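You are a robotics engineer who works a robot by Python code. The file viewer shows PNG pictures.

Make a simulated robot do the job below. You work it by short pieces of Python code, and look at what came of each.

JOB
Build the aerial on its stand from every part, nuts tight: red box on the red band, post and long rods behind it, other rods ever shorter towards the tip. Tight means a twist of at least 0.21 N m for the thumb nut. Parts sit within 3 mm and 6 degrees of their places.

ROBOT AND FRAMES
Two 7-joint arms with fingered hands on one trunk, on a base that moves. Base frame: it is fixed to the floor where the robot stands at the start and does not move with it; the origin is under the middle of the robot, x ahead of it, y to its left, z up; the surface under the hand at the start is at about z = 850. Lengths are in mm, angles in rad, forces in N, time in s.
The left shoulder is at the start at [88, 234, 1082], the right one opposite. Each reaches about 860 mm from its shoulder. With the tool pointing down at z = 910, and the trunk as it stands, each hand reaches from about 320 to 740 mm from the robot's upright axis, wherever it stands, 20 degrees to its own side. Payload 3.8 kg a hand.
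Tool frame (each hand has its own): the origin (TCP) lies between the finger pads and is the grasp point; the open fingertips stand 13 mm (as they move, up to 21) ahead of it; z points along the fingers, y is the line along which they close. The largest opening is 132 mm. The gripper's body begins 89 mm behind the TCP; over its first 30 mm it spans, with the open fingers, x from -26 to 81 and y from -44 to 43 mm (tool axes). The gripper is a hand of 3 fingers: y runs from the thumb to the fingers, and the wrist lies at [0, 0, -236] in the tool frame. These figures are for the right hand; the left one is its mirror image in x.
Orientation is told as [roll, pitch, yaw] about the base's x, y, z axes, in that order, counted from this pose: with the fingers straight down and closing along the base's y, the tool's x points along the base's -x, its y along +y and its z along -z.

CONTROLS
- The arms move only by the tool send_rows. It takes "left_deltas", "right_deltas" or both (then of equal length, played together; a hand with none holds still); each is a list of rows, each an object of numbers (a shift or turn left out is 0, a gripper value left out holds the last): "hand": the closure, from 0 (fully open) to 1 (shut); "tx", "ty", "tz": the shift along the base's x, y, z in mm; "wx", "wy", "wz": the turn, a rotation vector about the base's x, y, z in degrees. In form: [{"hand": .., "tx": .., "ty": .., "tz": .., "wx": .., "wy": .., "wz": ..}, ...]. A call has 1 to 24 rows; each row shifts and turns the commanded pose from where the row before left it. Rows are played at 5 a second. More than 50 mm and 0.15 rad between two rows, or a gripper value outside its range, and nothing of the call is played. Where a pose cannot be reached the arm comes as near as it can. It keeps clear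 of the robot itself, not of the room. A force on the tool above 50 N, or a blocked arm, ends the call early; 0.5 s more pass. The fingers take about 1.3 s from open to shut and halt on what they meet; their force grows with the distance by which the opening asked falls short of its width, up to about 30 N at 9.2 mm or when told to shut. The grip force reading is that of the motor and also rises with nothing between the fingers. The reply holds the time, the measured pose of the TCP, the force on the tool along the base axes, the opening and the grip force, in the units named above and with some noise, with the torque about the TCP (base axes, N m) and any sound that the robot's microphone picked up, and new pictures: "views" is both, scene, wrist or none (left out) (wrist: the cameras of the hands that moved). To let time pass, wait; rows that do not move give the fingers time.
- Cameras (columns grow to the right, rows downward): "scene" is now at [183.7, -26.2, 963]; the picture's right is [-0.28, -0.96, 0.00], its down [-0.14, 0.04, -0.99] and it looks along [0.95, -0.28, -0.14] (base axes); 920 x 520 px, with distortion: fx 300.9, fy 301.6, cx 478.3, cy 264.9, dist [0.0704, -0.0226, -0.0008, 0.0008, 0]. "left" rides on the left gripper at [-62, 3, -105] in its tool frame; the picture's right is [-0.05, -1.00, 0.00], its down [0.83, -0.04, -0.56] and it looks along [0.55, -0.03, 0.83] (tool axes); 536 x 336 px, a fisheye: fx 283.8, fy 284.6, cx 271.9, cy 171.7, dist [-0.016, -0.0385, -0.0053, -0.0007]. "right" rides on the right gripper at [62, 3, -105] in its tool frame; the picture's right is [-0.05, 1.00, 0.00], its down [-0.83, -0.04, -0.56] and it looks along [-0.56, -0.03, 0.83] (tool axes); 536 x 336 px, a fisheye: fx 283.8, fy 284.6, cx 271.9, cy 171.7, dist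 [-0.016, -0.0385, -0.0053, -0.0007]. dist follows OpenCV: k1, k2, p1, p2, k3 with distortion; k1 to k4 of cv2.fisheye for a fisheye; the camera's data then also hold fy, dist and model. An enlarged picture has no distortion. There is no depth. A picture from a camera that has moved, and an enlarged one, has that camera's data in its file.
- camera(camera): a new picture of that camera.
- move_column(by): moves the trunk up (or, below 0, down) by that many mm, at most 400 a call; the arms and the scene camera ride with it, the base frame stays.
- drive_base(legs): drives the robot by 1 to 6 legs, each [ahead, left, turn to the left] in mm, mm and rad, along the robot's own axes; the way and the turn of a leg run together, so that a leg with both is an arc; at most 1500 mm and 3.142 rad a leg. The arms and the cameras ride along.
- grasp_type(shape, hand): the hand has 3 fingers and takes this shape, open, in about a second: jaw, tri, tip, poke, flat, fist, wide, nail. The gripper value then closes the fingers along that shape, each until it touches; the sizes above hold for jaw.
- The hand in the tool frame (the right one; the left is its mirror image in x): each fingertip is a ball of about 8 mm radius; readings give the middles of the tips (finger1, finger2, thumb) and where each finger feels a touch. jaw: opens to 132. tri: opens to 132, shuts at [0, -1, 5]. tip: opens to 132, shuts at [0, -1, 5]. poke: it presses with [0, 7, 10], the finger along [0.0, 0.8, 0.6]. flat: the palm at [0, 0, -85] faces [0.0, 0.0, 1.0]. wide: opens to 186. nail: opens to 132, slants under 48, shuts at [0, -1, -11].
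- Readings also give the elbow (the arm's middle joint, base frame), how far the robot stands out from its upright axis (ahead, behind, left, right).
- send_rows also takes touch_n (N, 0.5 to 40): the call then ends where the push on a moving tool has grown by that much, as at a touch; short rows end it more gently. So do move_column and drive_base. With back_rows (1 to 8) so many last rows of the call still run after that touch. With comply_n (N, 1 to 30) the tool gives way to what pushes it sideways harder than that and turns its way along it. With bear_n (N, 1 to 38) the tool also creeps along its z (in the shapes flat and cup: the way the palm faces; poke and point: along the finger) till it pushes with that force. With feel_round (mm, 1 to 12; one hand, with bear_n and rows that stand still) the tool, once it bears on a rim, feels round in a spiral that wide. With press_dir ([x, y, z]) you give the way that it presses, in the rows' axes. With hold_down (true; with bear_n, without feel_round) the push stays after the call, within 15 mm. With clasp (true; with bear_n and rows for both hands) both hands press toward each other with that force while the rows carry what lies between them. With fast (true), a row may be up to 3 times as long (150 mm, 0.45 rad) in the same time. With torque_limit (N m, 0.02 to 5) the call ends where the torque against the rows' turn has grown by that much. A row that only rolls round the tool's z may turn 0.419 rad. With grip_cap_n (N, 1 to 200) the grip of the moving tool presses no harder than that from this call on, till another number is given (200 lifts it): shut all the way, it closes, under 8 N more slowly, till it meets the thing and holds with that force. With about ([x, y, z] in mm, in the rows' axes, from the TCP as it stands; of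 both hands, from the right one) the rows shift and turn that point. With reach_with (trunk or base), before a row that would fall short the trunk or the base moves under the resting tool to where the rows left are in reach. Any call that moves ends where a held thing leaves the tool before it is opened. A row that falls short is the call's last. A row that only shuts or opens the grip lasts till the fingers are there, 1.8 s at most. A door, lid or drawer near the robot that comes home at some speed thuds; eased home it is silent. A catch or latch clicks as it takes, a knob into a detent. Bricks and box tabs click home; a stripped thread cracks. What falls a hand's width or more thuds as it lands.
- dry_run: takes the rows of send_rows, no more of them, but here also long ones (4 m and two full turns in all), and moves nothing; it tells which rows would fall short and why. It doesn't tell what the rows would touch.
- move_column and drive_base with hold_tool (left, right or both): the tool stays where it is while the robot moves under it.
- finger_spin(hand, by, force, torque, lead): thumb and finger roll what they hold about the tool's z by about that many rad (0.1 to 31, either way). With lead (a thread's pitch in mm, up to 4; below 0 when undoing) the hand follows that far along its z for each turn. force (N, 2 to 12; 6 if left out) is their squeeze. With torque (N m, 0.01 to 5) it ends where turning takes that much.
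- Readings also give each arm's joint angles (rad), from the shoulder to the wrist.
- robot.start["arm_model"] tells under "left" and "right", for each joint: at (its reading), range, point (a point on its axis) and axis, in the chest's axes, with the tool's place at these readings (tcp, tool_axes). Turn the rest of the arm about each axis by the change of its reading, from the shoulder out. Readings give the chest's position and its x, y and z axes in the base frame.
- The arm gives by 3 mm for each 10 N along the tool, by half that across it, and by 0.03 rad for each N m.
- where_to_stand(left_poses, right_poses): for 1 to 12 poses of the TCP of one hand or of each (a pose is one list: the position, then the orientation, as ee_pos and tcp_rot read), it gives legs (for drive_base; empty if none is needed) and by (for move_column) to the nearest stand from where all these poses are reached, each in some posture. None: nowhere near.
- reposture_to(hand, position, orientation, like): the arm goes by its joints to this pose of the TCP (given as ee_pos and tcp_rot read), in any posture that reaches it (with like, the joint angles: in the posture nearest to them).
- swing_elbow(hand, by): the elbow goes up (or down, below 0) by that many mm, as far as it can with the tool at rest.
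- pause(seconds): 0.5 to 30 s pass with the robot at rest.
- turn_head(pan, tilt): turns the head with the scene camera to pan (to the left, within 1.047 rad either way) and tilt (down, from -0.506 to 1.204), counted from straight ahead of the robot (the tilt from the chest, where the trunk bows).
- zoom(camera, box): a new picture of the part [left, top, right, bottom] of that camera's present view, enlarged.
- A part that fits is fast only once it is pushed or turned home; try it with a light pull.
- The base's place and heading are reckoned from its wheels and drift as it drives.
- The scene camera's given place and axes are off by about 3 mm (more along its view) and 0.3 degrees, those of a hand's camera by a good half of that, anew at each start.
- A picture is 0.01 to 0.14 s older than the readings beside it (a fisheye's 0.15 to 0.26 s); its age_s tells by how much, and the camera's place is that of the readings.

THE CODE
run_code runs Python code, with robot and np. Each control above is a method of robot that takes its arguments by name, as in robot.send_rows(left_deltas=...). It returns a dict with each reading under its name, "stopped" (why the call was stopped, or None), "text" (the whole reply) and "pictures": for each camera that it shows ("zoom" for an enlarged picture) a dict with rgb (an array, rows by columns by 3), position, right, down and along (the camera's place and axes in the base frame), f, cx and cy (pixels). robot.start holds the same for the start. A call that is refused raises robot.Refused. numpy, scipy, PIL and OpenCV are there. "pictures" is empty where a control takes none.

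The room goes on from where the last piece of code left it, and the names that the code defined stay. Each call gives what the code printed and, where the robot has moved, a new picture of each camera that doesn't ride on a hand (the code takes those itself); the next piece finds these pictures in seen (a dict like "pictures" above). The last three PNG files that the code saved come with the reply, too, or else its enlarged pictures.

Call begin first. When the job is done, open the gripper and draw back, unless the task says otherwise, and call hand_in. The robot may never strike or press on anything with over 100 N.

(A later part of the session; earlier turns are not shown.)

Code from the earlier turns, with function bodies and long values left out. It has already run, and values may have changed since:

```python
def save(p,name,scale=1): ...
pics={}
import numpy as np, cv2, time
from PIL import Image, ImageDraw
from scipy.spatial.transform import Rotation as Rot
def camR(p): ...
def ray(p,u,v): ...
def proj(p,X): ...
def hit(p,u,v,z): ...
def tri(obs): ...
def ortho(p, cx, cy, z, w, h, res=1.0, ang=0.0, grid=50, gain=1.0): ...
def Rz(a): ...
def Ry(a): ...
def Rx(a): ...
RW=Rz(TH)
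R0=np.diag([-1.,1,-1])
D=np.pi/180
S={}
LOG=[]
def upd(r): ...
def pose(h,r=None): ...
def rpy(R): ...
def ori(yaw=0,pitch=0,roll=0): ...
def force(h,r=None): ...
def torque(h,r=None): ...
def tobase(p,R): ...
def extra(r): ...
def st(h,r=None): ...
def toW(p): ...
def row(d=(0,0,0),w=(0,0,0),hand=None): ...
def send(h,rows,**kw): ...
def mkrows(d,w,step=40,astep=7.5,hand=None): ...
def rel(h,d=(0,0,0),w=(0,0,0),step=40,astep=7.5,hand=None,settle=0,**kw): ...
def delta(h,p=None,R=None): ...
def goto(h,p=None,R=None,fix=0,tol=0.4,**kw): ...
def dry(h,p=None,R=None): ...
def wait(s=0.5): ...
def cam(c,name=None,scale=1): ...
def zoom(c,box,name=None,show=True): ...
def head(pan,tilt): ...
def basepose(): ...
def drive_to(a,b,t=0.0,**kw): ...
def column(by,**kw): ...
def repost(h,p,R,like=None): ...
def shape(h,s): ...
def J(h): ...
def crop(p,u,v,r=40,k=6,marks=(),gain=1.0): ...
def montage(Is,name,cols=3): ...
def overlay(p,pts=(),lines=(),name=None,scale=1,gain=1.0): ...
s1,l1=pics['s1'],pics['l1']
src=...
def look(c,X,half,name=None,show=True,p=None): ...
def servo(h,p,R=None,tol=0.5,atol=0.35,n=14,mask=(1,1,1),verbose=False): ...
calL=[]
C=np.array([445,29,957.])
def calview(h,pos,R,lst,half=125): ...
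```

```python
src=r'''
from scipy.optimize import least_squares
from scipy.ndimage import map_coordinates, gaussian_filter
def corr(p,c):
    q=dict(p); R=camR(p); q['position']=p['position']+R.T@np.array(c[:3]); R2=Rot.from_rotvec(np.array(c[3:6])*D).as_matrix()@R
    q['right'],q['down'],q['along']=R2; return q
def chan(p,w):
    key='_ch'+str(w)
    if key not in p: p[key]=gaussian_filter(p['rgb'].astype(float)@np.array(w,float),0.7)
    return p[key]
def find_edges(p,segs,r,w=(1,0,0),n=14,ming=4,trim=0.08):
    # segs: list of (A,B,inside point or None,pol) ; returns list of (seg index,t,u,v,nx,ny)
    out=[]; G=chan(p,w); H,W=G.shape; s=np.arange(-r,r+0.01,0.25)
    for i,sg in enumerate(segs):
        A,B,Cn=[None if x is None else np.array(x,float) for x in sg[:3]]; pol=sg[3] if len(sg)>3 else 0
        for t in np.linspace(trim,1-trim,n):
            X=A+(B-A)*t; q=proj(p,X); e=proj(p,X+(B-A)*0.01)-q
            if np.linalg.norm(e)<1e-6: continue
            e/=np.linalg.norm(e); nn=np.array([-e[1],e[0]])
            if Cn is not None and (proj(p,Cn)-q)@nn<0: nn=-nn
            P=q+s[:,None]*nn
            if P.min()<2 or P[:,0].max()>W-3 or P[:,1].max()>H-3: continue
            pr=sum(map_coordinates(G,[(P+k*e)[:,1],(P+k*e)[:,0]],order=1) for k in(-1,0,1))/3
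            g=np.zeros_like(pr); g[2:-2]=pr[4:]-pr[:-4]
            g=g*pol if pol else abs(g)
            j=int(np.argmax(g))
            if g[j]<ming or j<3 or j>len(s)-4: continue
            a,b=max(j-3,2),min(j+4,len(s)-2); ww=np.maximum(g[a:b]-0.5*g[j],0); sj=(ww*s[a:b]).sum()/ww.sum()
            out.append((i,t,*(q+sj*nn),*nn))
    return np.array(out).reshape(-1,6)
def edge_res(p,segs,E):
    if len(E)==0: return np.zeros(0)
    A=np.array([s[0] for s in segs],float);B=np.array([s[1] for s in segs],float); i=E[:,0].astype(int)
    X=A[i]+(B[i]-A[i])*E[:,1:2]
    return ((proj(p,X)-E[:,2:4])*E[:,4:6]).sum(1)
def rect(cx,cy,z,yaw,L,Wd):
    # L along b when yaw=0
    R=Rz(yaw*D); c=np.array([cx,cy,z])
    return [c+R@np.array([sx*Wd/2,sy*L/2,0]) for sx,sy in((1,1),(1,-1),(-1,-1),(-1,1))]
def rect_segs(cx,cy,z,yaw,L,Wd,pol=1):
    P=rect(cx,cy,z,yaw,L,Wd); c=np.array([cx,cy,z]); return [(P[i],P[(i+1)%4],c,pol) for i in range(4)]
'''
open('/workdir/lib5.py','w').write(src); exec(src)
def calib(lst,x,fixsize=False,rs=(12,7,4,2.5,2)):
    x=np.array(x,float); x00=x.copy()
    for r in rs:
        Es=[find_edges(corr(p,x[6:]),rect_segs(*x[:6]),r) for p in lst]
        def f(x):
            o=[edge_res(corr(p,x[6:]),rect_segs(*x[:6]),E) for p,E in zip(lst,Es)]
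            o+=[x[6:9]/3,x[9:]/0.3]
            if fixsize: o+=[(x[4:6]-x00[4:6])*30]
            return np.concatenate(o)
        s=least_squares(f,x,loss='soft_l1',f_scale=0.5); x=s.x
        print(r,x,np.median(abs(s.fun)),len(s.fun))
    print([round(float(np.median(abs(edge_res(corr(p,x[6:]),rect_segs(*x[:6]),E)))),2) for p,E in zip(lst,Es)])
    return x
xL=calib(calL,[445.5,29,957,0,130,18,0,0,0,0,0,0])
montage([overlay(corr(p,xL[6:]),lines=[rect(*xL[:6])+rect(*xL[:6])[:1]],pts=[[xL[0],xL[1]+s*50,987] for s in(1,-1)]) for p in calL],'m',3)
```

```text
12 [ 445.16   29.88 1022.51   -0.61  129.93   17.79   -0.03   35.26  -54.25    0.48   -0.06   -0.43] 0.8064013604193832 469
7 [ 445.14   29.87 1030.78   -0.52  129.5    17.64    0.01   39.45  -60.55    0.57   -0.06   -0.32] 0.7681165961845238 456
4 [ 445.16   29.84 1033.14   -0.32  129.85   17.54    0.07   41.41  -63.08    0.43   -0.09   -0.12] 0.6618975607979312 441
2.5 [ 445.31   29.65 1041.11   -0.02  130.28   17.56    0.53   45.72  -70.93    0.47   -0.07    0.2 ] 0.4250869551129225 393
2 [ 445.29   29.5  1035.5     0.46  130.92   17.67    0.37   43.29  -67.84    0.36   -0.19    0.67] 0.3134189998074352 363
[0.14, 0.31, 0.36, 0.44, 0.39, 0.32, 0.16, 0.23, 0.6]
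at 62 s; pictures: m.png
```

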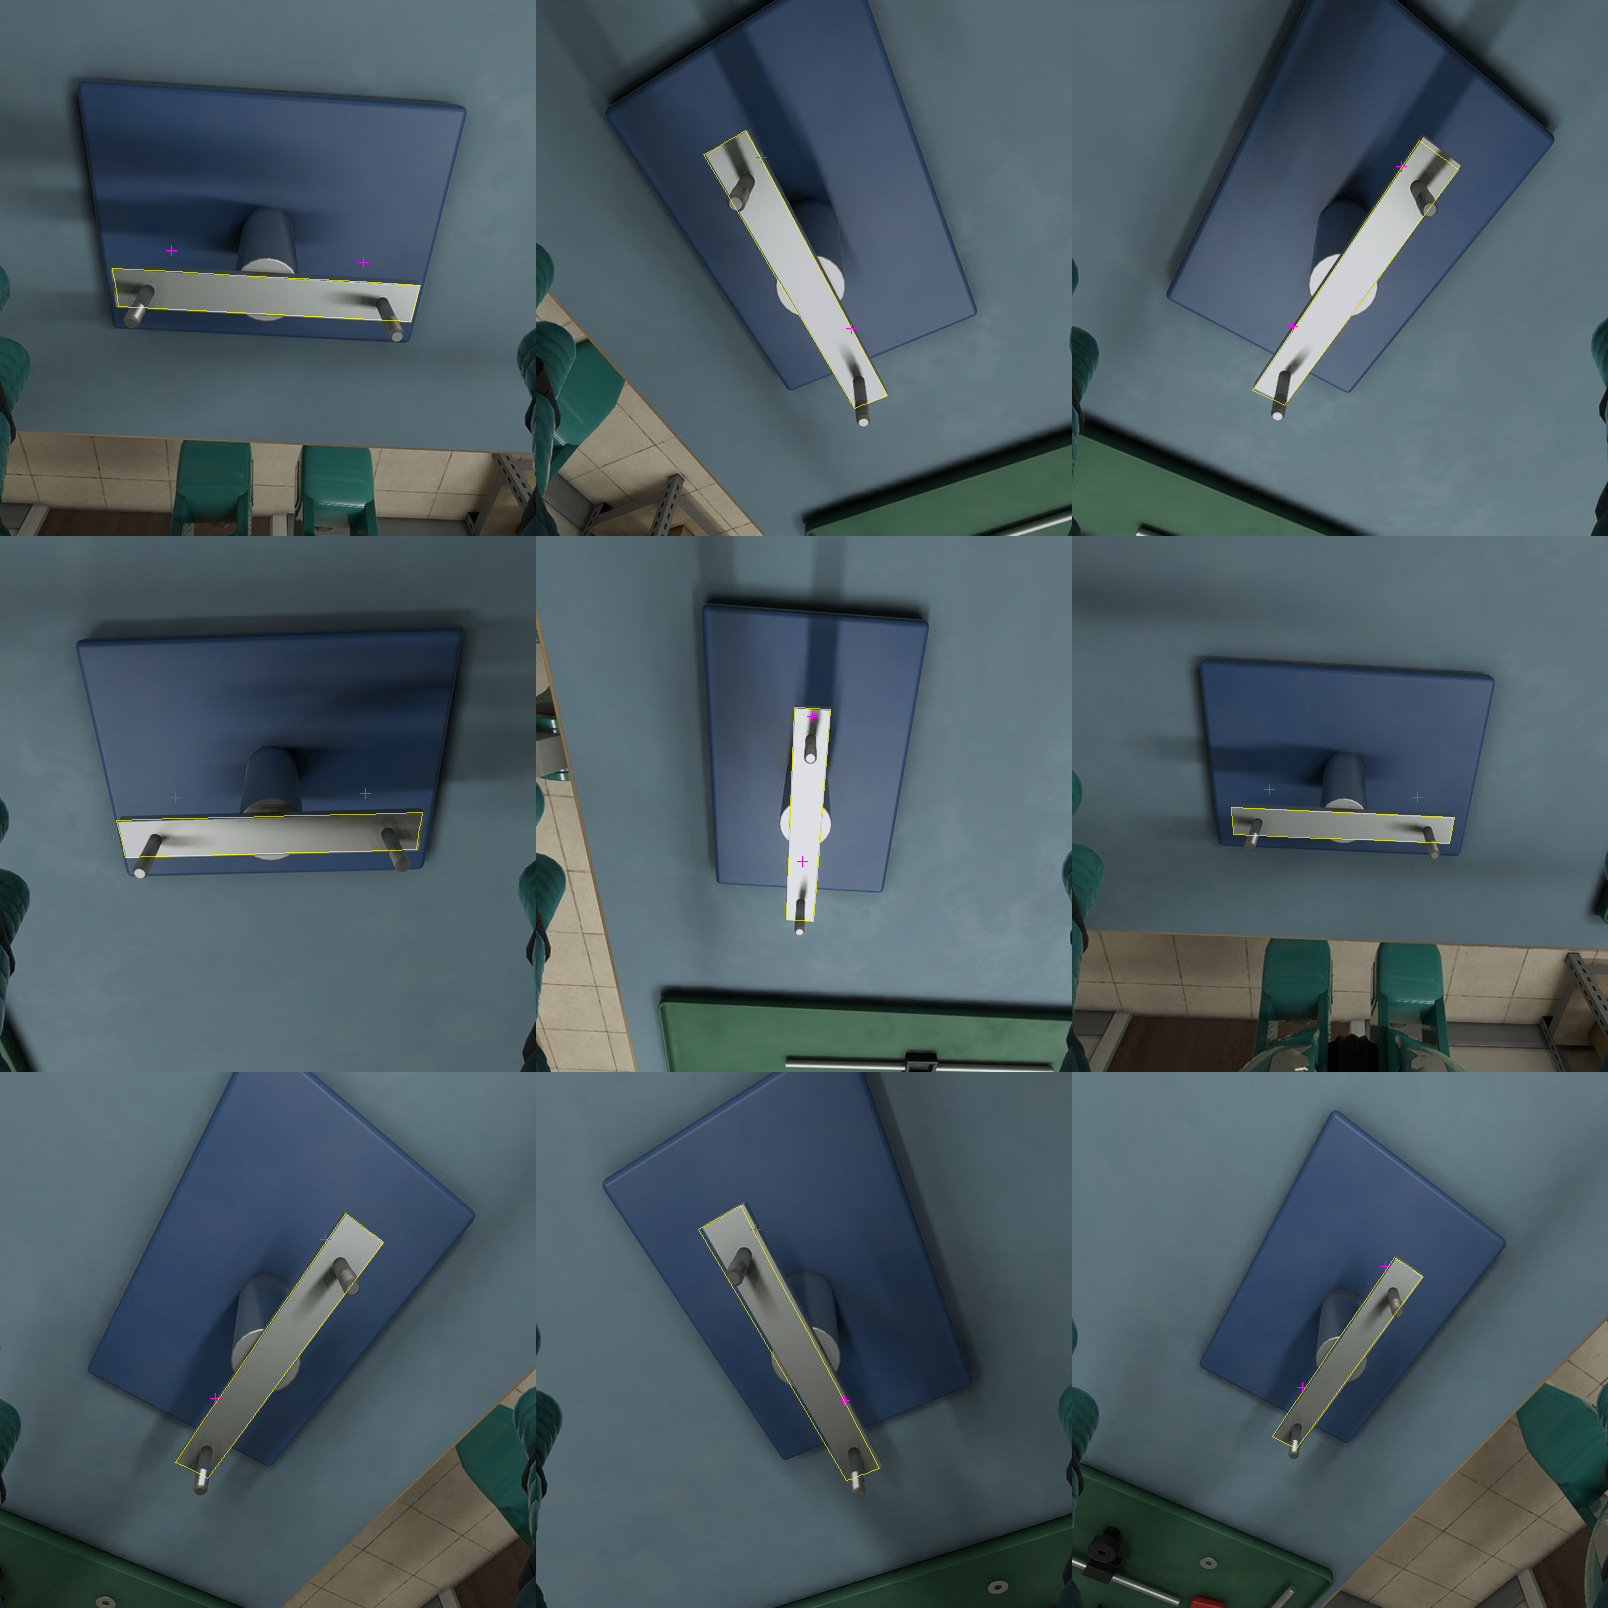

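```python
for yaw,pitch,roll,dz,off in [(0,-30,0,1045,0),(0,20,0,1045,60),(0,0,25,1075,25),(0,0,-25,1075,25),(90,-30,0,1045,0)]:
    R=Rz(yaw*D)@Ry(pitch*D)@Rx(roll*D)@R0; pos=np.array([445,29,dz])+Rz(yaw*D)@np.array([off,-roll*2.0,0])
    calview('left',pos,R,calL)
def calib(lst,x,fixsize=False,rs=(12,8,6,5,4)):
    x=np.array(x,float); x00=x.copy()
    for r in rs:
        Es=[find_edges(corr(p,x[6:]),rect_segs(*x[:6]),r) for p in lst]
        def f(x):
            o=np.concatenate([edge_res(corr(p,x[6:]),rect_segs(*x[:6]),E) for p,E in zip(lst,Es)])
            o=np.sign(o)*np.sqrt(2*(np.sqrt(1+(o/1.5)**2)-1))*1.5*0.25
            o=[o,x[6:9]/2,x[9:]/0.2]
            if fixsize: o+=[(x[4:6]-x00[4:6])*30]
            return np.concatenate(o)
        s=least_squares(f,x); x=s.x
        print(r,x,np.median(abs(s.fun))*4,len(s.fun))
    for p in lst:
        q=corr(p,x[6:]); y=x[[0,1,3]].copy()
        for r in (8,4,2.5):
            g=lambda y:rect_segs(y[0],y[1],x[2],y[2],x[4],x[5])
            E=find_edges(q,g(y),r); s=least_squares(lambda y:edge_res(q,g(y),E),y,loss='soft_l1',f_scale=0.5); y=s.x
        print(rpy(p['tool'][1]).round(0) if 'tool' in p else '',y-x[[0,1,3]],round(np.median(abs(s.fun)),2))
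    return x
xL=calib(calL,[445.5,29,957,0,130,18,0,0,0,0,0,0])
montage([overlay(corr(p,xL[6:]),lines=[rect(*xL[:6])+rect(*xL[:6])[:1]],pts=[[xL[0],xL[1]+s*50,987] for s in(1,-1)]) for p in calL[8:]],'m',3)
```

```text
left p [ 445.31   29.16 1045.  ] rpy [ -0.29 -30.31   0.26] F [-0.26  0.44  0.4 ] T [-0.   -0.02  0.05] gap 131.8 gf 0.1 | None left_mean force: [0.01, 0.03, 0.12] | right_mean force: [0.12, -0.3, 0.06]
left p [ 503.04   26.64 1045.3 ] rpy [ 0.23 20.   -0.32] F [-0.35  0.09 -0.6 ] T [-0.01  0.01  0.03] gap 131.8 gf 0.1 | None left_mean force: [0.21, -0.12, 0.08] | right_mean force: [-0.06, 0.05, 0.05]
left p [ 471.82  -19.49 1076.  ] rpy [24.58  0.11  0.26] F [-0.27  0.75 -0.9 ] T [ 0.02 -0.   -0.03] gap 131.8 gf 0.1 | None left_mean force: [0.04, -0.19, -0.15] | right_mean force: [0.31, 0.18, -0.41]
left p [ 468.87   81.07 1071.8 ] rpy [-24.47  -0.29   0.2 ] F [-0.67  0.08 -0.1 ] T [ 0.   -0.01  0.05] gap 131.8 gf 0.1 | None left_mean force: [0.09, 0.21, 0.04] | right_mean force: [-0.16, 0.0, 0.12]
left p [ 443.44   29.35 1047.2 ] rpy [ -0.29 -29.91  89.87] F [-0.67  0.4   0.  ] T [0.01 0.   0.  ] gap 131.8 gf 0.1 | None left_mean force: [0.25, 0.39, -0.1] | right_mean force: [0.06, 0.06, 0.06]
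12 [445.05  29.75 956.2   -0.3  129.95  17.75  -0.03   0.21   0.6    0.09  -0.08  -0.1 ] 0.9026117334415849 732
8 [444.99  29.74 956.06  -0.32 129.92  17.64  -0.04   0.08   0.62   0.12  -0.09  -0.08] 0.8687112497850857 720
6 [445.    29.74 956.03  -0.29 129.85  17.54  -0.03   0.12   0.78   0.11  -0.09  -0.08] 0.865580923146201 714
5 [445.    29.72 956.04  -0.3  129.9   17.54  -0.05   0.17   0.65   0.1   -0.09  -0.08] 0.8576828123231661 711
4 [445.    29.73 956.05  -0.31 129.86  17.48  -0.05   0.17   0.76   0.1   -0.09  -0.08] 0.8584612385368331 703
[ 0.  0. -0.] [-0.74  0.8   0.08] 0.81
[-0. -0. 60.] [ 0.54 -0.34 -0.01] 0.23
[  0.  -0. 120.] [ 0.03  1.02 -0.1 ] 0.21
[  0.   0. 175.] [1.22 0.14 0.06] 0.53
[ 0.  0. 90.] [-0.71 -0.7  -0.02] 0.18
[-0.  0. -0.] [ 0.59 -0.26 -0.04] 0.17
[ -0.  -0. -60.] [ 0.24 -0.02 -0.03] 0.19
[   0.    0. -120.] [-0.13 -0.29  0.04] 0.2
[ -0.   0. -60.] [ 0.11  0.03 -0.07] 0.18
[ -0. -30.   0.] [-0.47 -0.74 -0.06] 0.18
[ 0. 20. -0.] [ 1.09  0.05 -0.14] 0.31
[25.  0.  0.] [-0.43  0.72  0.06] 0.22
[-24.  -0.   0.] [ 0.3  -0.13 -0.06] 0.1
[ -0. -30.  90.] [-0.36  0.37 -0.01] 0.29
at 78 s; pictures: scene, m.png
```

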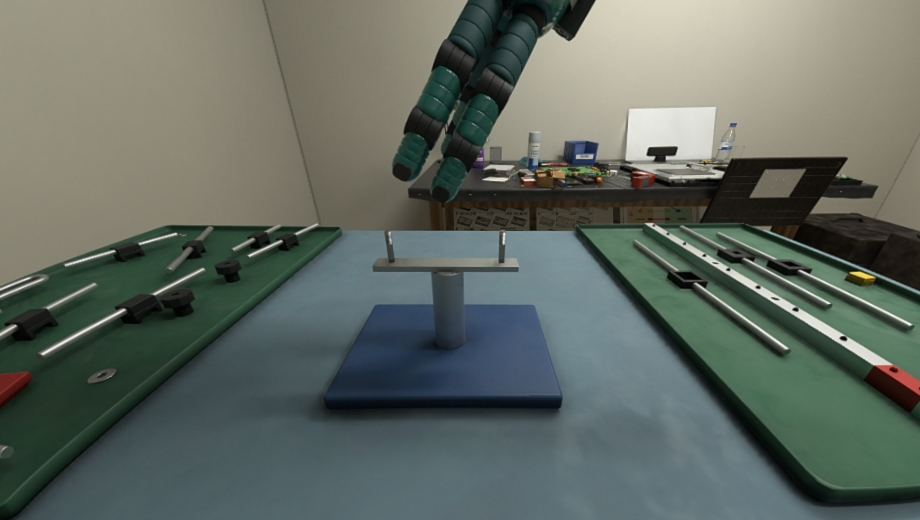

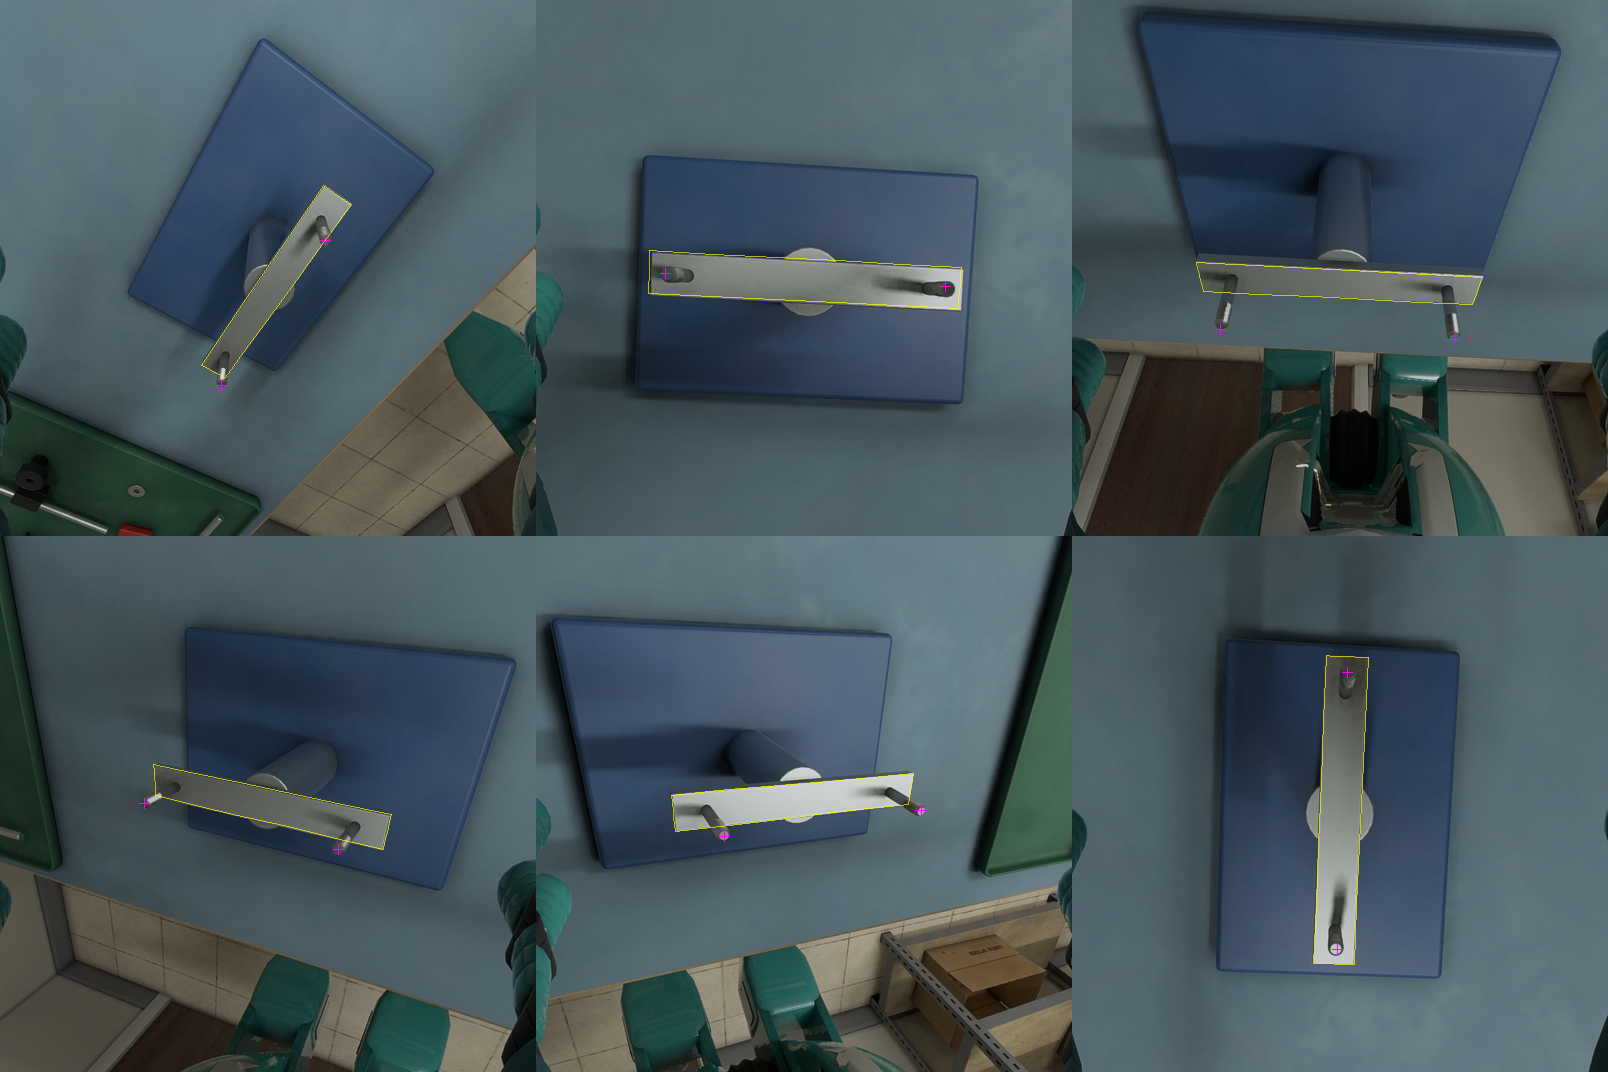

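```python
src=r'''
AM=robot.start['arm_model']
def fk_chest(h,q):
    m=AM[h]; R=np.eye(3); t=np.zeros(3); pts=[]
    for i in range(7):
        P=np.array(m['point'][i]); a=np.array(m['axis'][i]); a=a/np.linalg.norm(a); Ri=Rot.from_rotvec(a*(q[i]-m['at'][i])).as_matrix()
        pts.append(R@P+t)
        t=t+R@(P-Ri@P); R=R@Ri
    return R@np.array(m['tcp'])+t, R@np.array(m['tool_axes']).T, pts
def chest():
    return RW.T@np.array(S['chest position']), RW.T@np.array(S['chest axes']).T
def fk(h,q,ch=None):
    c,Rc=ch or chest(); p,R,pts=fk_chest(h,q); return c+Rc@p,Rc@R,[c+Rc@x for x in pts]
def ik(h,p,R,q0,ch=None,wq=0.3):
    rg=np.array(AM[h]['range']); q0=np.clip(q0,rg[:,0]+0.02,rg[:,1]-0.02); ch=ch or chest()
    def f(q):
        a,B,_=fk(h,q,ch); return np.concatenate([a-p,Rot.from_matrix(B@R.T).as_rotvec()*200,(q-q0)*wq])
    s=least_squares(f,q0,bounds=(rg[:,0]+0.01,rg[:,1]-0.01)); return s.x,np.linalg.norm(s.fun[:6])
'''
open('/workdir/lib6.py','w').write(src); exec(src)
for h in('left','right'):
    p,R,pts=fk(h,J(h)); print(h,p,rpy(R),pose(h)[0],rpy(pose(h)[1]),pts[3],RW.T@np.array(S[h+'_elbow']))
    print(np.array(fk_chest(h,np.zeros(7))[2]),fk_chest(h,np.zeros(7))[:2])
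import itertools
ql=np.array([1.77,0.61,-1.18,1.4,-1.44,1.72,-0.39]); pl,Rl,ptl=fk_chest('left',ql)
for s in itertools.product((1,-1),repeat=4):
    q=ql*np.array([1,1,s[0],1,s[1],s[2],s[3]]); p,R,pt=fk_chest('right',q)
    if np.linalg.norm(p*[1,-1,1]-pl)<10: print(s,p,pl,R,Rl)
```

```text
left [ 443.82   30.07 1046.96] [ -0.19 -29.98  89.84] [ 443.44   29.35 1047.2 ] [ -0.29 -29.91  89.87] [ 317.94  172.44 1328.98] [ 316.05  171.43 1331.2 ]
[[  20.    173.9     0.  ]
 [  19.98  242.9    -0.02]
 [  19.96  242.94  -96.72]
 [  49.6   242.94 -322.37]
 [  19.92  242.94 -417.62]
 [  19.84  242.91 -619.93]
 [  19.85  243.01 -674.98]] (array([  19.82,  242.96, -856.33]), array([[ 0.,  1., -0.],
       [ 1., -0.,  0.],
       [ 0., -0., -1.]]))
right [ 358.47 -254.34 1268.23] [ 0.04 -0.23 -0.06] [ 358.46 -254.34 1268.8 ] [ 0.06 -0.23 -0.03] [ 105.84 -402.74 1440.18] [ 104.25 -401.18 1443.7 ]
[[  20.   -173.9     0.  ]
 [  19.99 -242.9     0.04]
 [  20.05 -242.89  -96.66]
 [  49.55 -242.87 -322.34]
 [  19.94 -242.91 -417.58]
 [  19.93 -242.86 -619.96]
 [  19.92 -242.87 -674.97]] (array([  19.98, -242.9 , -856.27]), array([[-0.,  1.,  0.],
       [ 1.,  0., -0.],
       [-0.,  0., -1.]]))
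(1, 1, 1, 1) [508.49 -23.1  -54.8 ] [508.61  23.06 -54.99] [[ 0.99 -0.    0.12]
 [-0.   -1.   -0.  ]
 [ 0.12  0.   -0.99]] [[-0.99 -0.    0.12]
 [-0.    1.    0.  ]
 [-0.12  0.   -0.99]]
(1, 1, 1, -1) [508.49 -23.08 -54.8 ] [508.61  23.06 -54.99] [[ 0.7  -0.7   0.12]
 [-0.7  -0.71 -0.  ]
 [ 0.09 -0.09 -0.99]] [[-0.99 -0.    0.12]
 [-0.    1.    0.  ]
 [-0.12  0.   -0.99]]
at 78 s; pictures: none, as the robot has not moved
```

```python
CAL={'left':xL[6:].copy(),'right':np.zeros(6),'scene':np.zeros(6)}
goto('left',[450,30,1110],ori(60)); goto('left',[450,300,1110],ori(0)); st('left'); print(J('left'))
try:
    r=repost('right',[450,-280,1130],ori(180),like=J('left')); st('right'); print(J('right'),r['text'])
except robot.Refused as e: print('refused',e)
```

```text
left p [ 447.55  299.96 1110.5 ] rpy [-0.    0.29  0.14] F [-0.24 -0.51 -0.3 ] T [-0.02  0.03  0.03] gap 131.8 gf 0.0 | None left joints allow a turn about the tool's z of: [2.094, -3.84]
[ 1.87  1.39 -1.42  1.72 -1.22  1.66 -0.83]
right p [ 449.48 -280.53 1130.3 ] rpy [  -0.06    0.06 -179.95] F [-0.69 -0.14 -0.1 ] T [-0.02 -0.02  0.01] gap 132.4 gf 0.0 | None 
[ 1.93  1.34 -1.42  1.69 -1.19  1.69 -0.8 ] time_s: 88.1
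left_ee_pos: [522.0, 134.0, 1110.5]
left_tcp_rot: [0.002, -0.002, -0.337]
left_contact_force: [0.0, -0.1, 0.0]
left_ft_torque: [-0.02, 0.02, -0.03]
left_finger_gap: 131.8
left_finger_force: 0.1
left_shape: jaw
left_fingertips: [[-12.6, 74.3, 5.1], [11.3, 74.2, 5.1], [0.4, -75.5, 4.2]]
left_joint angles: [1.857, 1.391, -1.395, 1.728, -1.225, 1.669, -0.82]
left_elbow: [361.9, 379.5, 1310.6]
right_ee_pos: [330.4, -414.2, 1130.3]
right_tcp_rot: [-0.001, 0.001, 2.803]
right_contact_force: [-0.7, 0.1, -0.1]
right_ft_torque: [-0.02, -0.01, 0.01]
right_finger_gap: 132.4
right_finger_force: 0.0
right_shape: jaw
right_fingertips: [[11.9, 73.8, 5.0], [-11.7, 74.1, 4.6], [-0.5, -74.5, 4.3]]
right_joint angles: [1.925, 1.344, -1.417, 1.693, -1.189, 1.691, -0.798]
right_elbow: [54.5, -513.6, 1316.6]
trunk travel left (down, up): [-480.0, 2.0]
robot x, y, heading: [0.3, 2.2, -0.338]
stands out: [538.0, 280.0, 554.0, 540.0]
chest position: [-12.4, 5.3, 1180.0]
chest axes: [[0.9331, -0.3309, -0.1405], [0.3343, 0.9425, 0.0], [0.1324, -0.047, 0.9901]]
head pan, tilt: [0.002, 0.45]
at 88 s; pictures: scene
```

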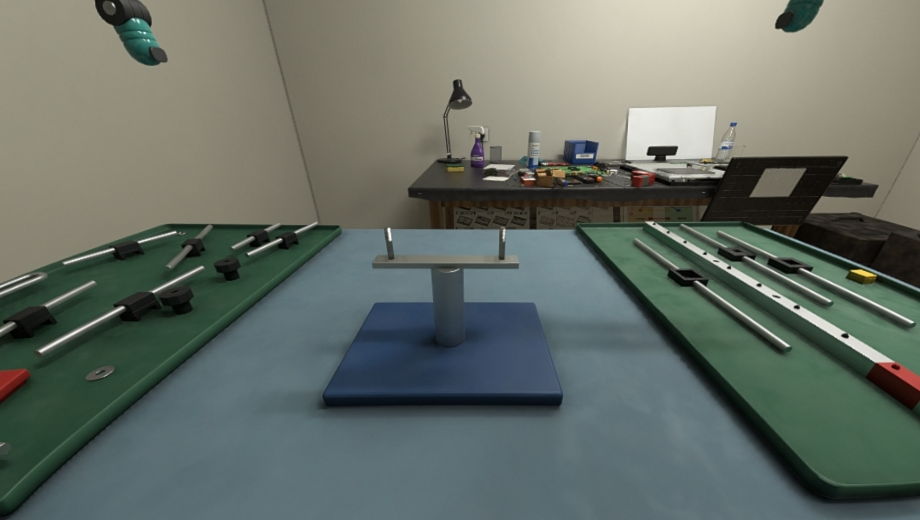

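```python
src=r'''
def yawof(h,R=None):
    R=pose(h)[1] if R is None else R
    y=rpy(R)[2]; c=10 if h=='left' else 170
    return (y-c+180)%360-180+c
def gy(h,p,yaw,pitch=0,roll=0,**kw):
    y0=yawof(h)
    if abs(yaw-y0)>150:
        p0=pose(h)[0]; pm=None if p is None else (p0+np.array(p))/2
        r=goto(h,pm,ori((yaw+y0)/2),**{k:v for k,v in kw.items() if k!='fix'})
        if r.get('stopped'): return r
    return goto(h,p,ori(yaw,pitch,roll),**kw)
'''
open('/workdir/lib7.py','w').write(src); exec(src)
calR=[]
goto('right',[470,0,1110],ori(180))
for yaw,pitch,roll,dz,off in [(180,0,0,1040,25),(120,0,0,1035,25),(60,0,0,1035,25),(10,0,0,1040,25),(90,0,0,1100,60),(90,30,0,1045,0),(180,0,0,1110,70),(240,0,0,1035,25),(300,0,0,1035,25),(240,0,0,1100,60),(180,30,0,1045,0),(180,-20,0,1045,60),(180,0,25,1075,25),(180,0,-25,1075,25)]:
    pos=np.array([445,29,dz])+Rz(yaw*D)@np.array([-off,-roll*2.0,0])
    r=gy('right',pos,yaw,pitch,roll); wait(1.0)
    p=look('right',C,125); calR.append(p); print(pose('right')[0]-pos,rpy(pose('right')[1]),r['stopped'])
xR=calib(calR,list(xL[:6])+[0]*6)
montage([overlay(corr(p,xR[6:]),lines=[rect(*xR[:6])+rect(*xR[:6])[:1]],pts=[[xR[0],xR[1]+s*50,986] for s in(1,-1)]) for p in calR[8:]],'m',3)
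```

```text
[ 0.55 -0.15  0.5 ] [ -0.06  -0.17 179.54] None
[ 0.16 -2.36 -0.1 ] [ -0.23   0.   120.06] None
[ 0.89  1.8  -0.4 ] [ 0.57  0.11 60.25] None
[ 2.71 -0.16  2.4 ] [-0.23  0.11  9.88] None
[-3.19  0.7  -1.6 ] [-0.11 -0.34 89.93] None
[ 1.3  -0.55 -1.2 ] [ 0.06 29.74 89.98] None
[-0.03  1.11  0.7 ] [ -0.06   0.63 179.94] None
[ 0.54  0.4  -0.2 ] [   0.17   -0.06 -120.18] None
[-1.81 -1.41  1.4 ] [ -0.11  -0.11 -59.67] None
[0.64 1.33 2.3 ] [  -0.06   -0.17 -119.95] None
[-1.03 -0.85 -1.5 ] [   0.17   30.25 -179.72] None
[-0.35 -0.62 -1.9 ] [ -0.06 -20.11 179.59] None
[-1.38  1.87 -1.5 ] [ 24.92   0.   179.88] None
[ 1.54 -0.39  4.3 ] [ -24.58    0.17 -179.95] None
12 [444.39  29.96 956.19  -0.13 131.12  17.96   0.78  -0.58  -3.42   0.02   0.06  -0.02] 1.0195215345710888 698
8 [444.35  29.95 956.16  -0.13 131.09  17.83   0.84  -0.53  -3.36   0.     0.06  -0.  ] 0.9648261810167496 701
6 [444.34  29.92 956.1   -0.12 131.09  17.81   0.86  -0.64  -3.34   0.03   0.06   0.  ] 0.9523625517591827 691
5 [444.35  29.93 956.14  -0.14 131.04  17.77   0.81  -0.62  -3.27   0.02   0.05  -0.  ] 0.9391378628223522 687
4 [444.34  29.92 956.1   -0.14 131.08  17.76   0.81  -0.61  -3.31   0.02   0.05   0.  ] 0.91751334316104 684
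[ -0.  -0. 180.] [-0.16  0.37  0.01] 0.69
[ -0.   0. 120.] [0.49 0.38 0.03] 0.2
[ 1.  0. 60.] [-0.18  0.04  0.01] 0.18
[-0.  0. 10.] [-0.46  0.89  0.19] 0.14
[-0. -0. 90.] [-0.57 -0.45  0.02] 0.17
[ 0. 30. 90.] [ 0.51 -0.46 -0.03] 0.25
[ -0.   1. 180.] [ 1.66 -0.86  0.07] 0.19
[   0.   -0. -120.] [0.99 0.41 0.01] 0.71
[ -0.  -0. -60.] [ 0.44 -0.8   0.16] 0.26
[  -0.   -0. -120.] [-1.07  0.15  0.09] 0.23
[   0.   30. -180.] [-0.27 -0.18 -0.02] 0.27
[ -0. -20. 180.] [-0.59  0.58  0.11] 0.11
[ 25.   0. 180.] [-0.44  0.15 -0.05] 0.21
[ -25.    0. -180.] [-0.16 -0.24  0.27] 0.26
at 133 s; pictures: scene, m.png
```

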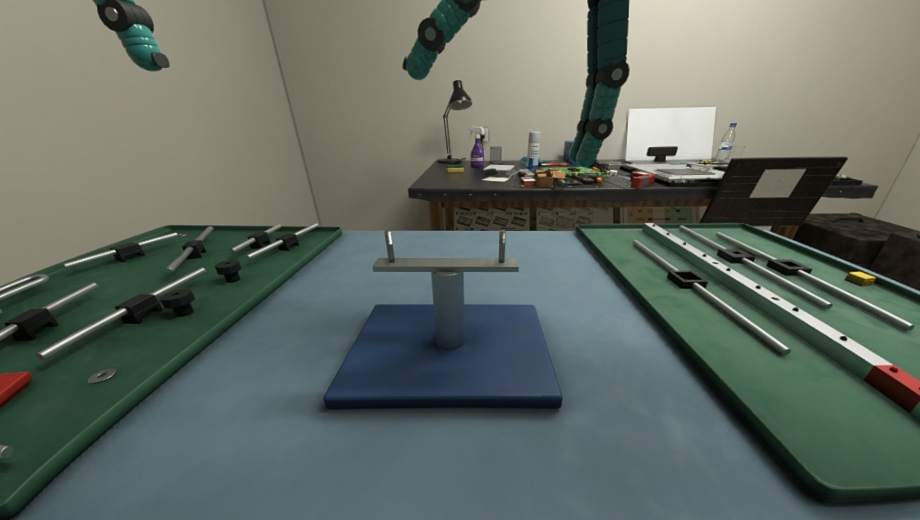

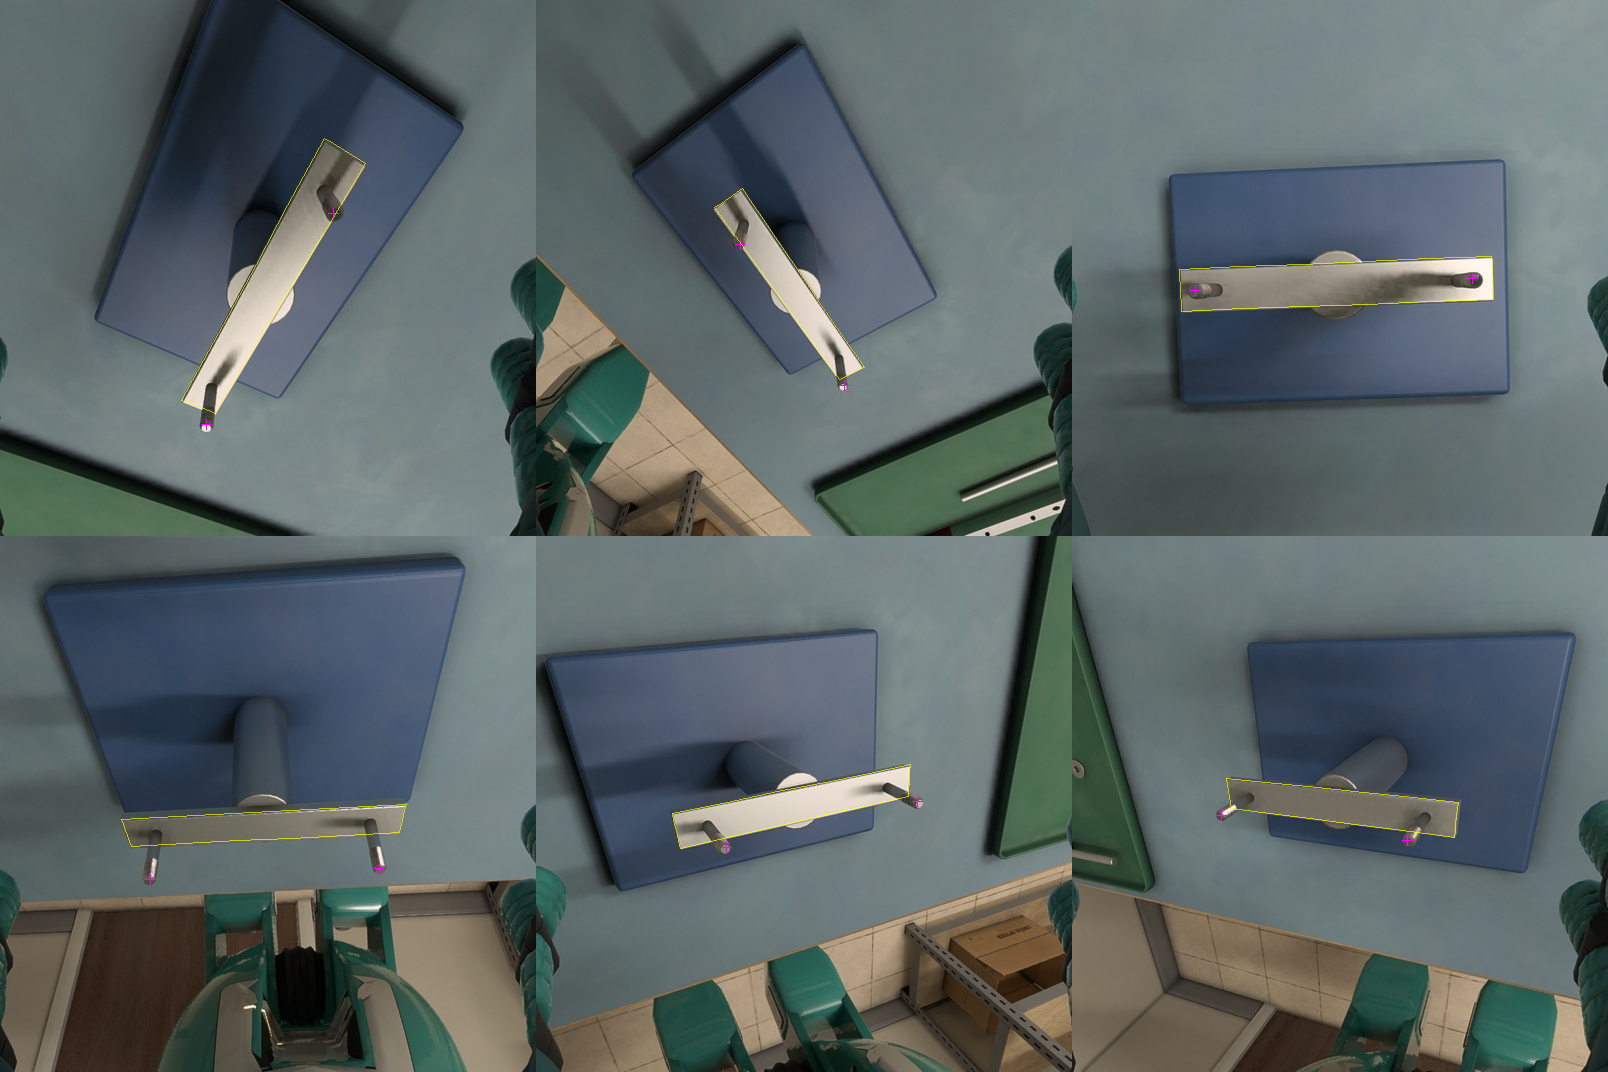

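```python
xR=calib(calR,list(xL[:4])+[130,17.7]+[0]*6,fixsize=True,rs=(12,6,4))
CAL['right']=xR[6:].copy()
gy('right',[450,-280,1110],180)
calS=[]
for pan,tilt in [(0,0.45),(0.5,0.45),(-0.5,0.45),(0,0.1),(0,0.8),(0.3,0.2),(-0.3,0.7)]:
    head(pan,tilt); wait(0.5); calS.append(look('scene',C,110))
def calib2(lst,plate,c0):
    x=np.array(c0,float)
    for r in (20,12,6,4):
        sg=rect_segs(*plate,pol=0)
        Es=[find_edges(corr(p,x),sg,r,w=(1,0,-0.6)) for p in lst]
        def f(x):
            o=np.concatenate([edge_res(corr(p,x),sg,E) for p,E in zip(lst,Es)])
            o=np.sign(o)*np.sqrt(2*(np.sqrt(1+(o/1.5)**2)-1))*1.5*0.25
            return np.concatenate([o,x[:3]/3,x[3:]/0.3])
        s=least_squares(f,x); x=s.x; print(r,x,np.median(abs(s.fun))*4)
    return x
plate=[444.7,29.8,956.1,-0.2,130,17.7]
montage([overlay(p,lines=[rect(*plate)+rect(*plate)[:1]],pts=[[plate[0],plate[1]+s*50,986] for s in(1,-1)]) for p in calS[:6]],'m',2)
```

```text
12 [444.37  29.95 956.48  -0.14 130.    17.7    0.79  -0.69  -1.85   0.03   0.06  -0.02] 1.0363427128348879 702
6 [444.33  29.91 956.4   -0.11 130.    17.7    0.85  -0.77  -1.87   0.04   0.05  -0.  ] 0.966574894496152 694
4 [444.32  29.91 956.37  -0.13 130.    17.7    0.83  -0.75  -1.86   0.03   0.05  -0.  ] 0.9676107843644687 682
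[ -0.  -0. 180.] [-0.17  0.35 -0.03] 0.78
[ -0.   0. 120.] [0.49 0.35 0.01] 0.25
[ 1.  0. 60.] [-0.16  0.06 -0.  ] 0.22
[-0.  0. 10.] [-0.41  0.89  0.17] 0.13
[-0. -0. 90.] [-0.58 -0.6  -0.01] 0.15
[ 0. 30. 90.] [ 0.51 -0.48 -0.05] 0.3
[ -0.   1. 180.] [ 1.73 -0.86  0.02] 0.08
[   0.   -0. -120.] [ 1.03  0.41 -0.02] 0.73
[ -0.  -0. -60.] [ 0.46 -0.79  0.13] 0.31
[  -0.   -0. -120.] [-1.05  0.24  0.07] 0.17
[   0.   30. -180.] [-0.24 -0.21 -0.03] 0.29
[ -0. -20. 180.] [-0.58  0.53  0.11] 0.06
[ 25.   0. 180.] [-0.59  0.31 -0.07] 0.17
[ -25.    0. -180.] [-0.3  -0.44  0.25] 0.2
at 148 s; pictures: scene, m.png
```

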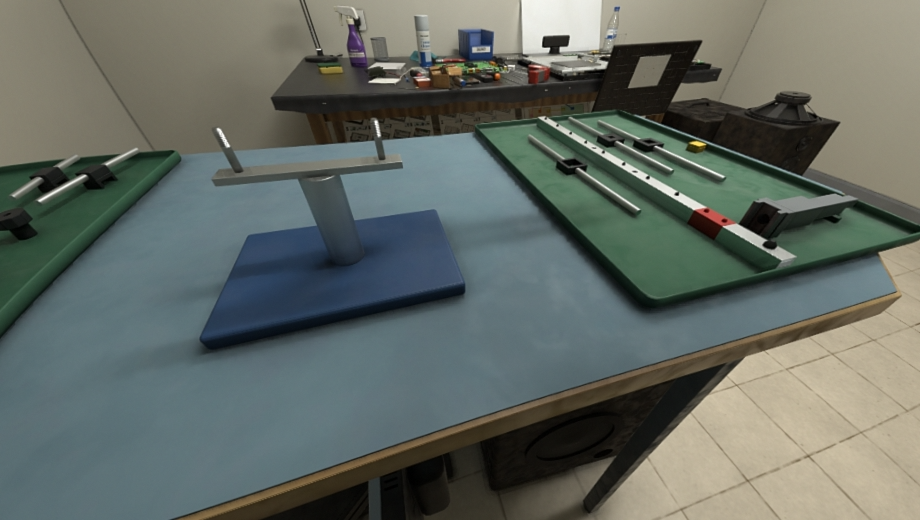

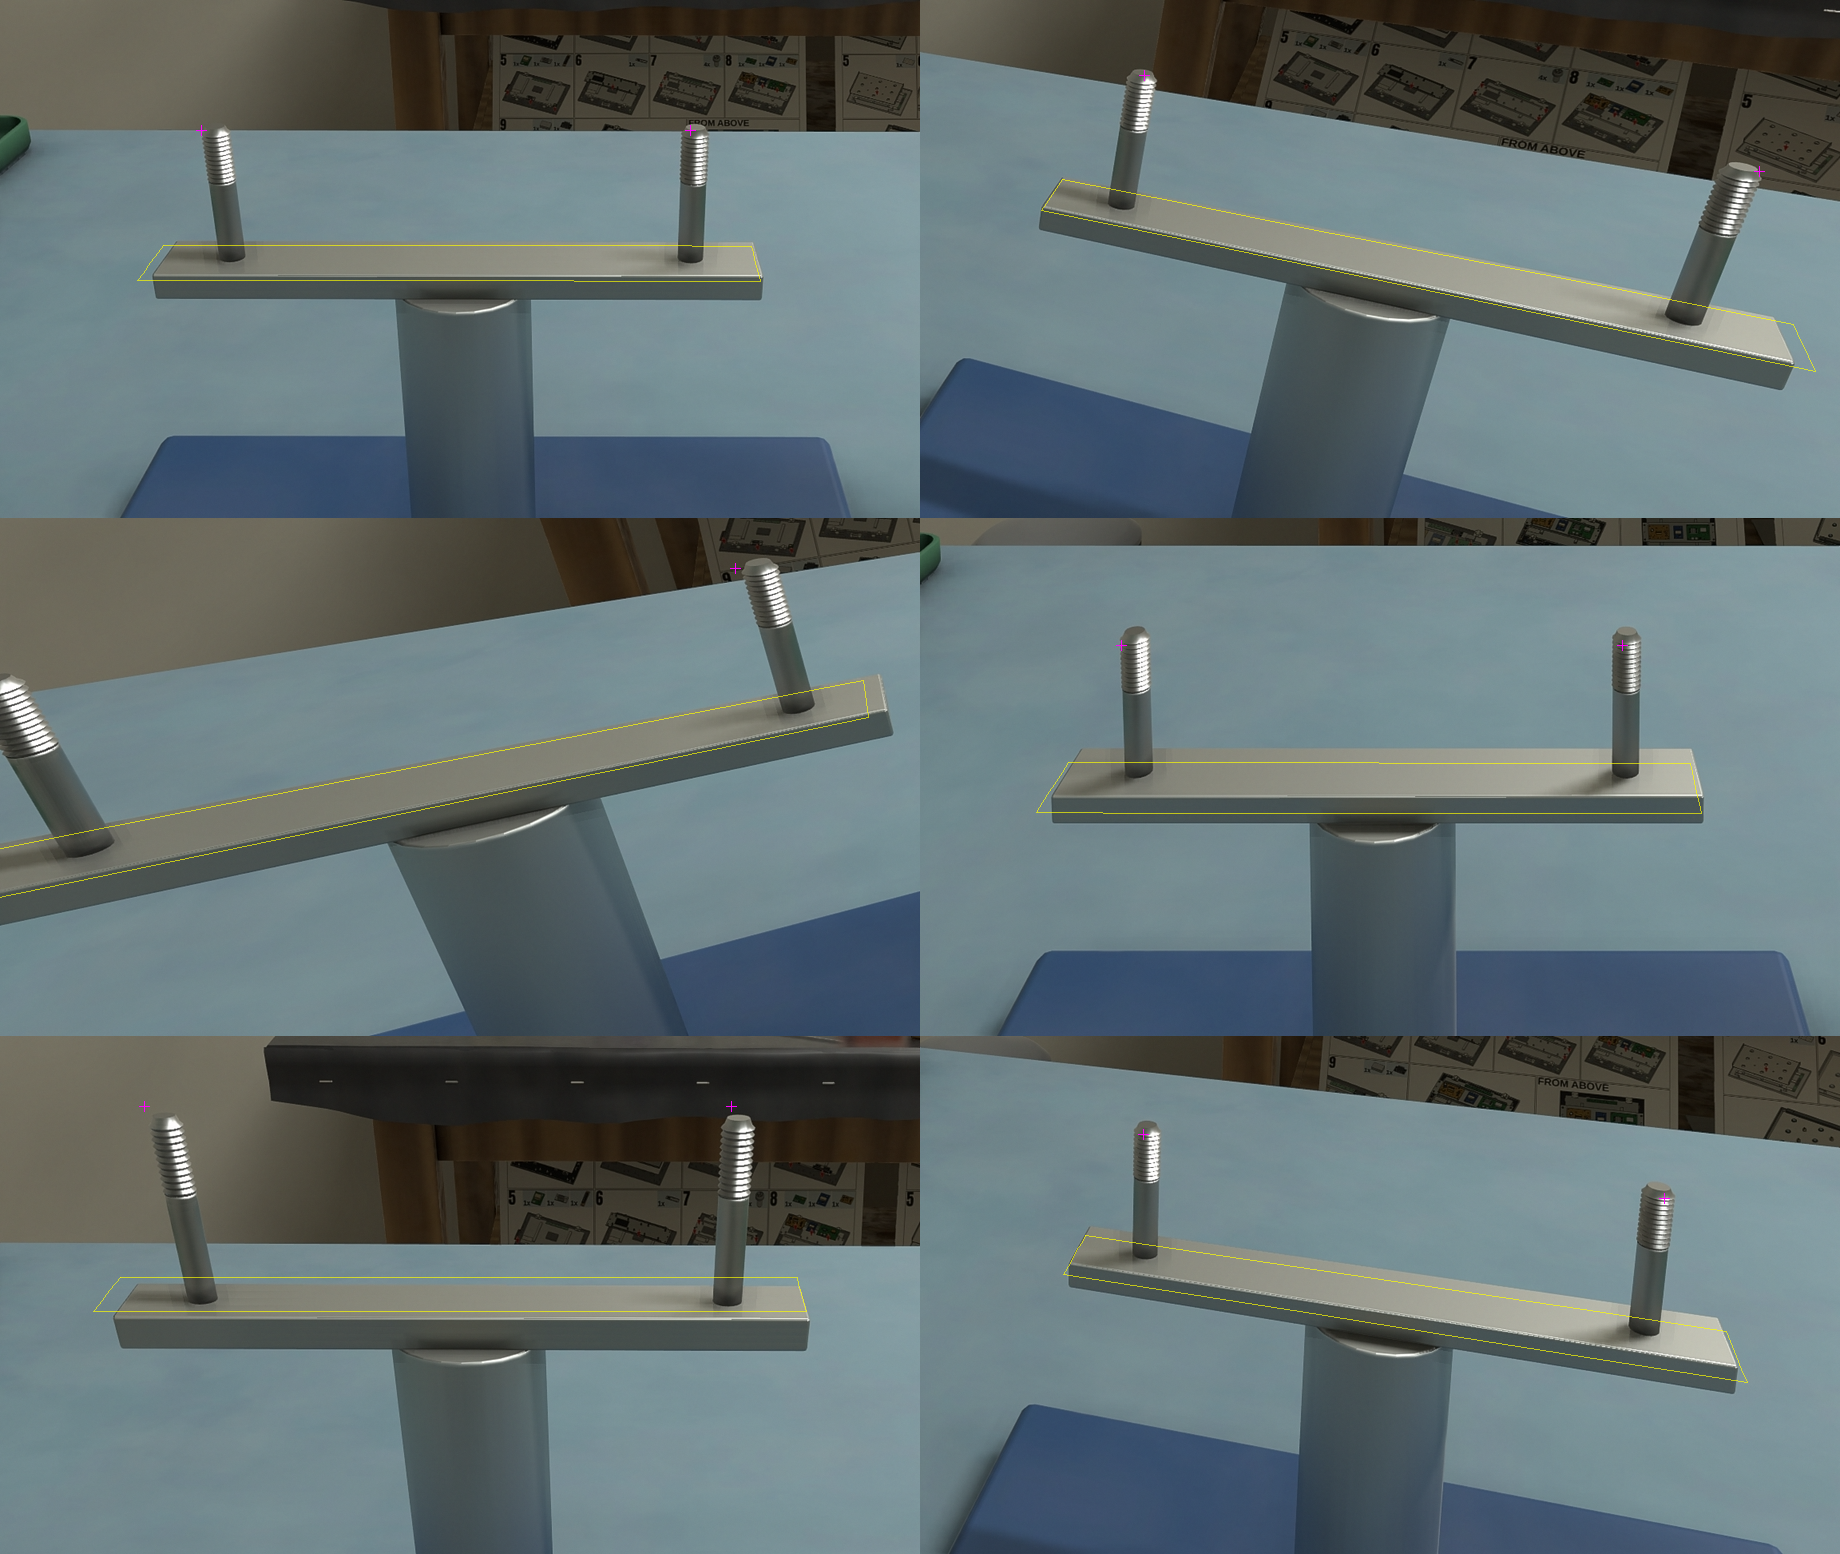

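```python
obs=[{'sL':(215,130),'sR':(695,129),'FL':(177,241),'FR':(753,242),'NL':(152,275),'NR':(763,277)},
{'sL':(222,73),'sR':(822,166),'FL':(143,179),'FR':(854,318),'NL':(121,207),'NR':(873,361)},
{'sR':(759,45),'FR':(879,156),'NR':(888,190),'sL':(8,161)},
{'sL':(215,113),'sR':(707,113),'FL':(161,231),'FR':(772,231),'NL':(132,278),'NR':(783,278)},
{'sL':(165,81),'sR':(739,83),'FL':(138,248),'FR':(799,250),'NL':(113,280),'NR':(809,283)},
{'sL':(226,88),'sR':(737,151),'FL':(170,191),'FR':(799,282),'NL':(148,227),'NR':(818,329)}]
def f(x):
    pl=np.array(plate); pl[:4]+=x[7:11]; pl[5]=18
    P=dict(zip(['FL','FR','NR','NL'],rect(*pl))); c=np.array([pl[0],pl[1],pl[2]+x[6]]); e=Rz(pl[3]*D)@np.array([0,50,0]); P['sL']=c+e;P['sR']=c-e
    o=[proj(corr(p,x[:6]),P[k])-np.array(v) for p,ob in zip(calS,obs) for k,v in ob.items()]
    return np.concatenate(o+[x[:3]/4,x[3:6]/0.3,x[7:10]/0.4,x[10:]/0.15])
s=least_squares(f,[0,0,0,0,0,0,30,0,0,0,0]); print(s.x,np.std(s.fun))
CAL['scene']=s.x[:6].copy()
src=r'''
def cam(c,name=None,scale=1):
    r=robot.camera(camera=c); p=corr(toW(r['pictures'][c]),CAL[c])
    if c!='scene': p['tool']=pose(c)
    if name: pics[name]=p; save(p,name+'.png',scale)
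    return p
def zoom(c,box,name=None,show=True):
    r=robot.zoom(camera=c,box=[float(b) for b in box]); p=corr(toW(r['pictures']['zoom']),CAL[c])
    if c!='scene': p['tool']=pose(c)
    if name:
        pics[name]=p
        if show: save(p,name+'.png')
    return p
def head(pan,tilt):
    r=upd(robot.turn_head(pan=float(pan),tilt=float(tilt))); return corr(toW(r['pictures']['scene']),CAL['scene'])
'''
open('/workdir/lib8.py','w').write(src); exec(src); print(CAL)
for t in [(560,-420,1030),(700,-420,1030),(420,-420,1030),(580,-420,875)]:
    print(t,dry('right',t,ori(180))[:400])
```

```text
[-0.31  1.93 -4.75 -0.04  0.01  0.06 30.06  0.78 -0.79 -1.06  0.12] 1.4250586434997408
{'left': array([-0.05,  0.17,  0.76,  0.1 , -0.09, -0.08]), 'right': array([ 0.83, -0.75, -1.86,  0.03,  0.05, -0.  ]), 'scene': array([-0.31,  1.93, -4.75, -0.04,  0.01,  0.06])}
(560, -420, 1030) every row is in reach
right fingertips at the last pose, as now bent (base frame): [[379.0, -656.0, 1028.0], [356.0, -648.0, 1028.0], [417.0, -511.0, 1029.0]]
(700, -420, 1030) right hand would fall short: row 5, 6, 7 (row 5: the arm is stretched; short by 4.0 mm and 0.0 rad; no clear posture reaches the last pose from here; it does with the base 200.0 mm ahead and 0.0 to the left; with reach_with the robot looks for a place from which the rows are in reach)
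right fingertips at the last pose, as now bent (base frame): [[511.0, -703.0, 1028.0], [488.0, -695.0, 1028.0], [5
(420, -420, 1030) every row is in reach
right fingertips at the last pose, as now bent (base frame): [[247.0, -609.0, 1028.0], [224.0, -601.0, 1028.0], [285.0, -465.0, 1029.0]]
(580, -420, 875) every row is in reach
right fingertips at the last pose, as now bent (base frame): [[397.0, -663.0, 873.0], [375.0, -655.0, 873.0], [435.0, -518.0, 874.0]]
at 148 s; pictures: scene
```

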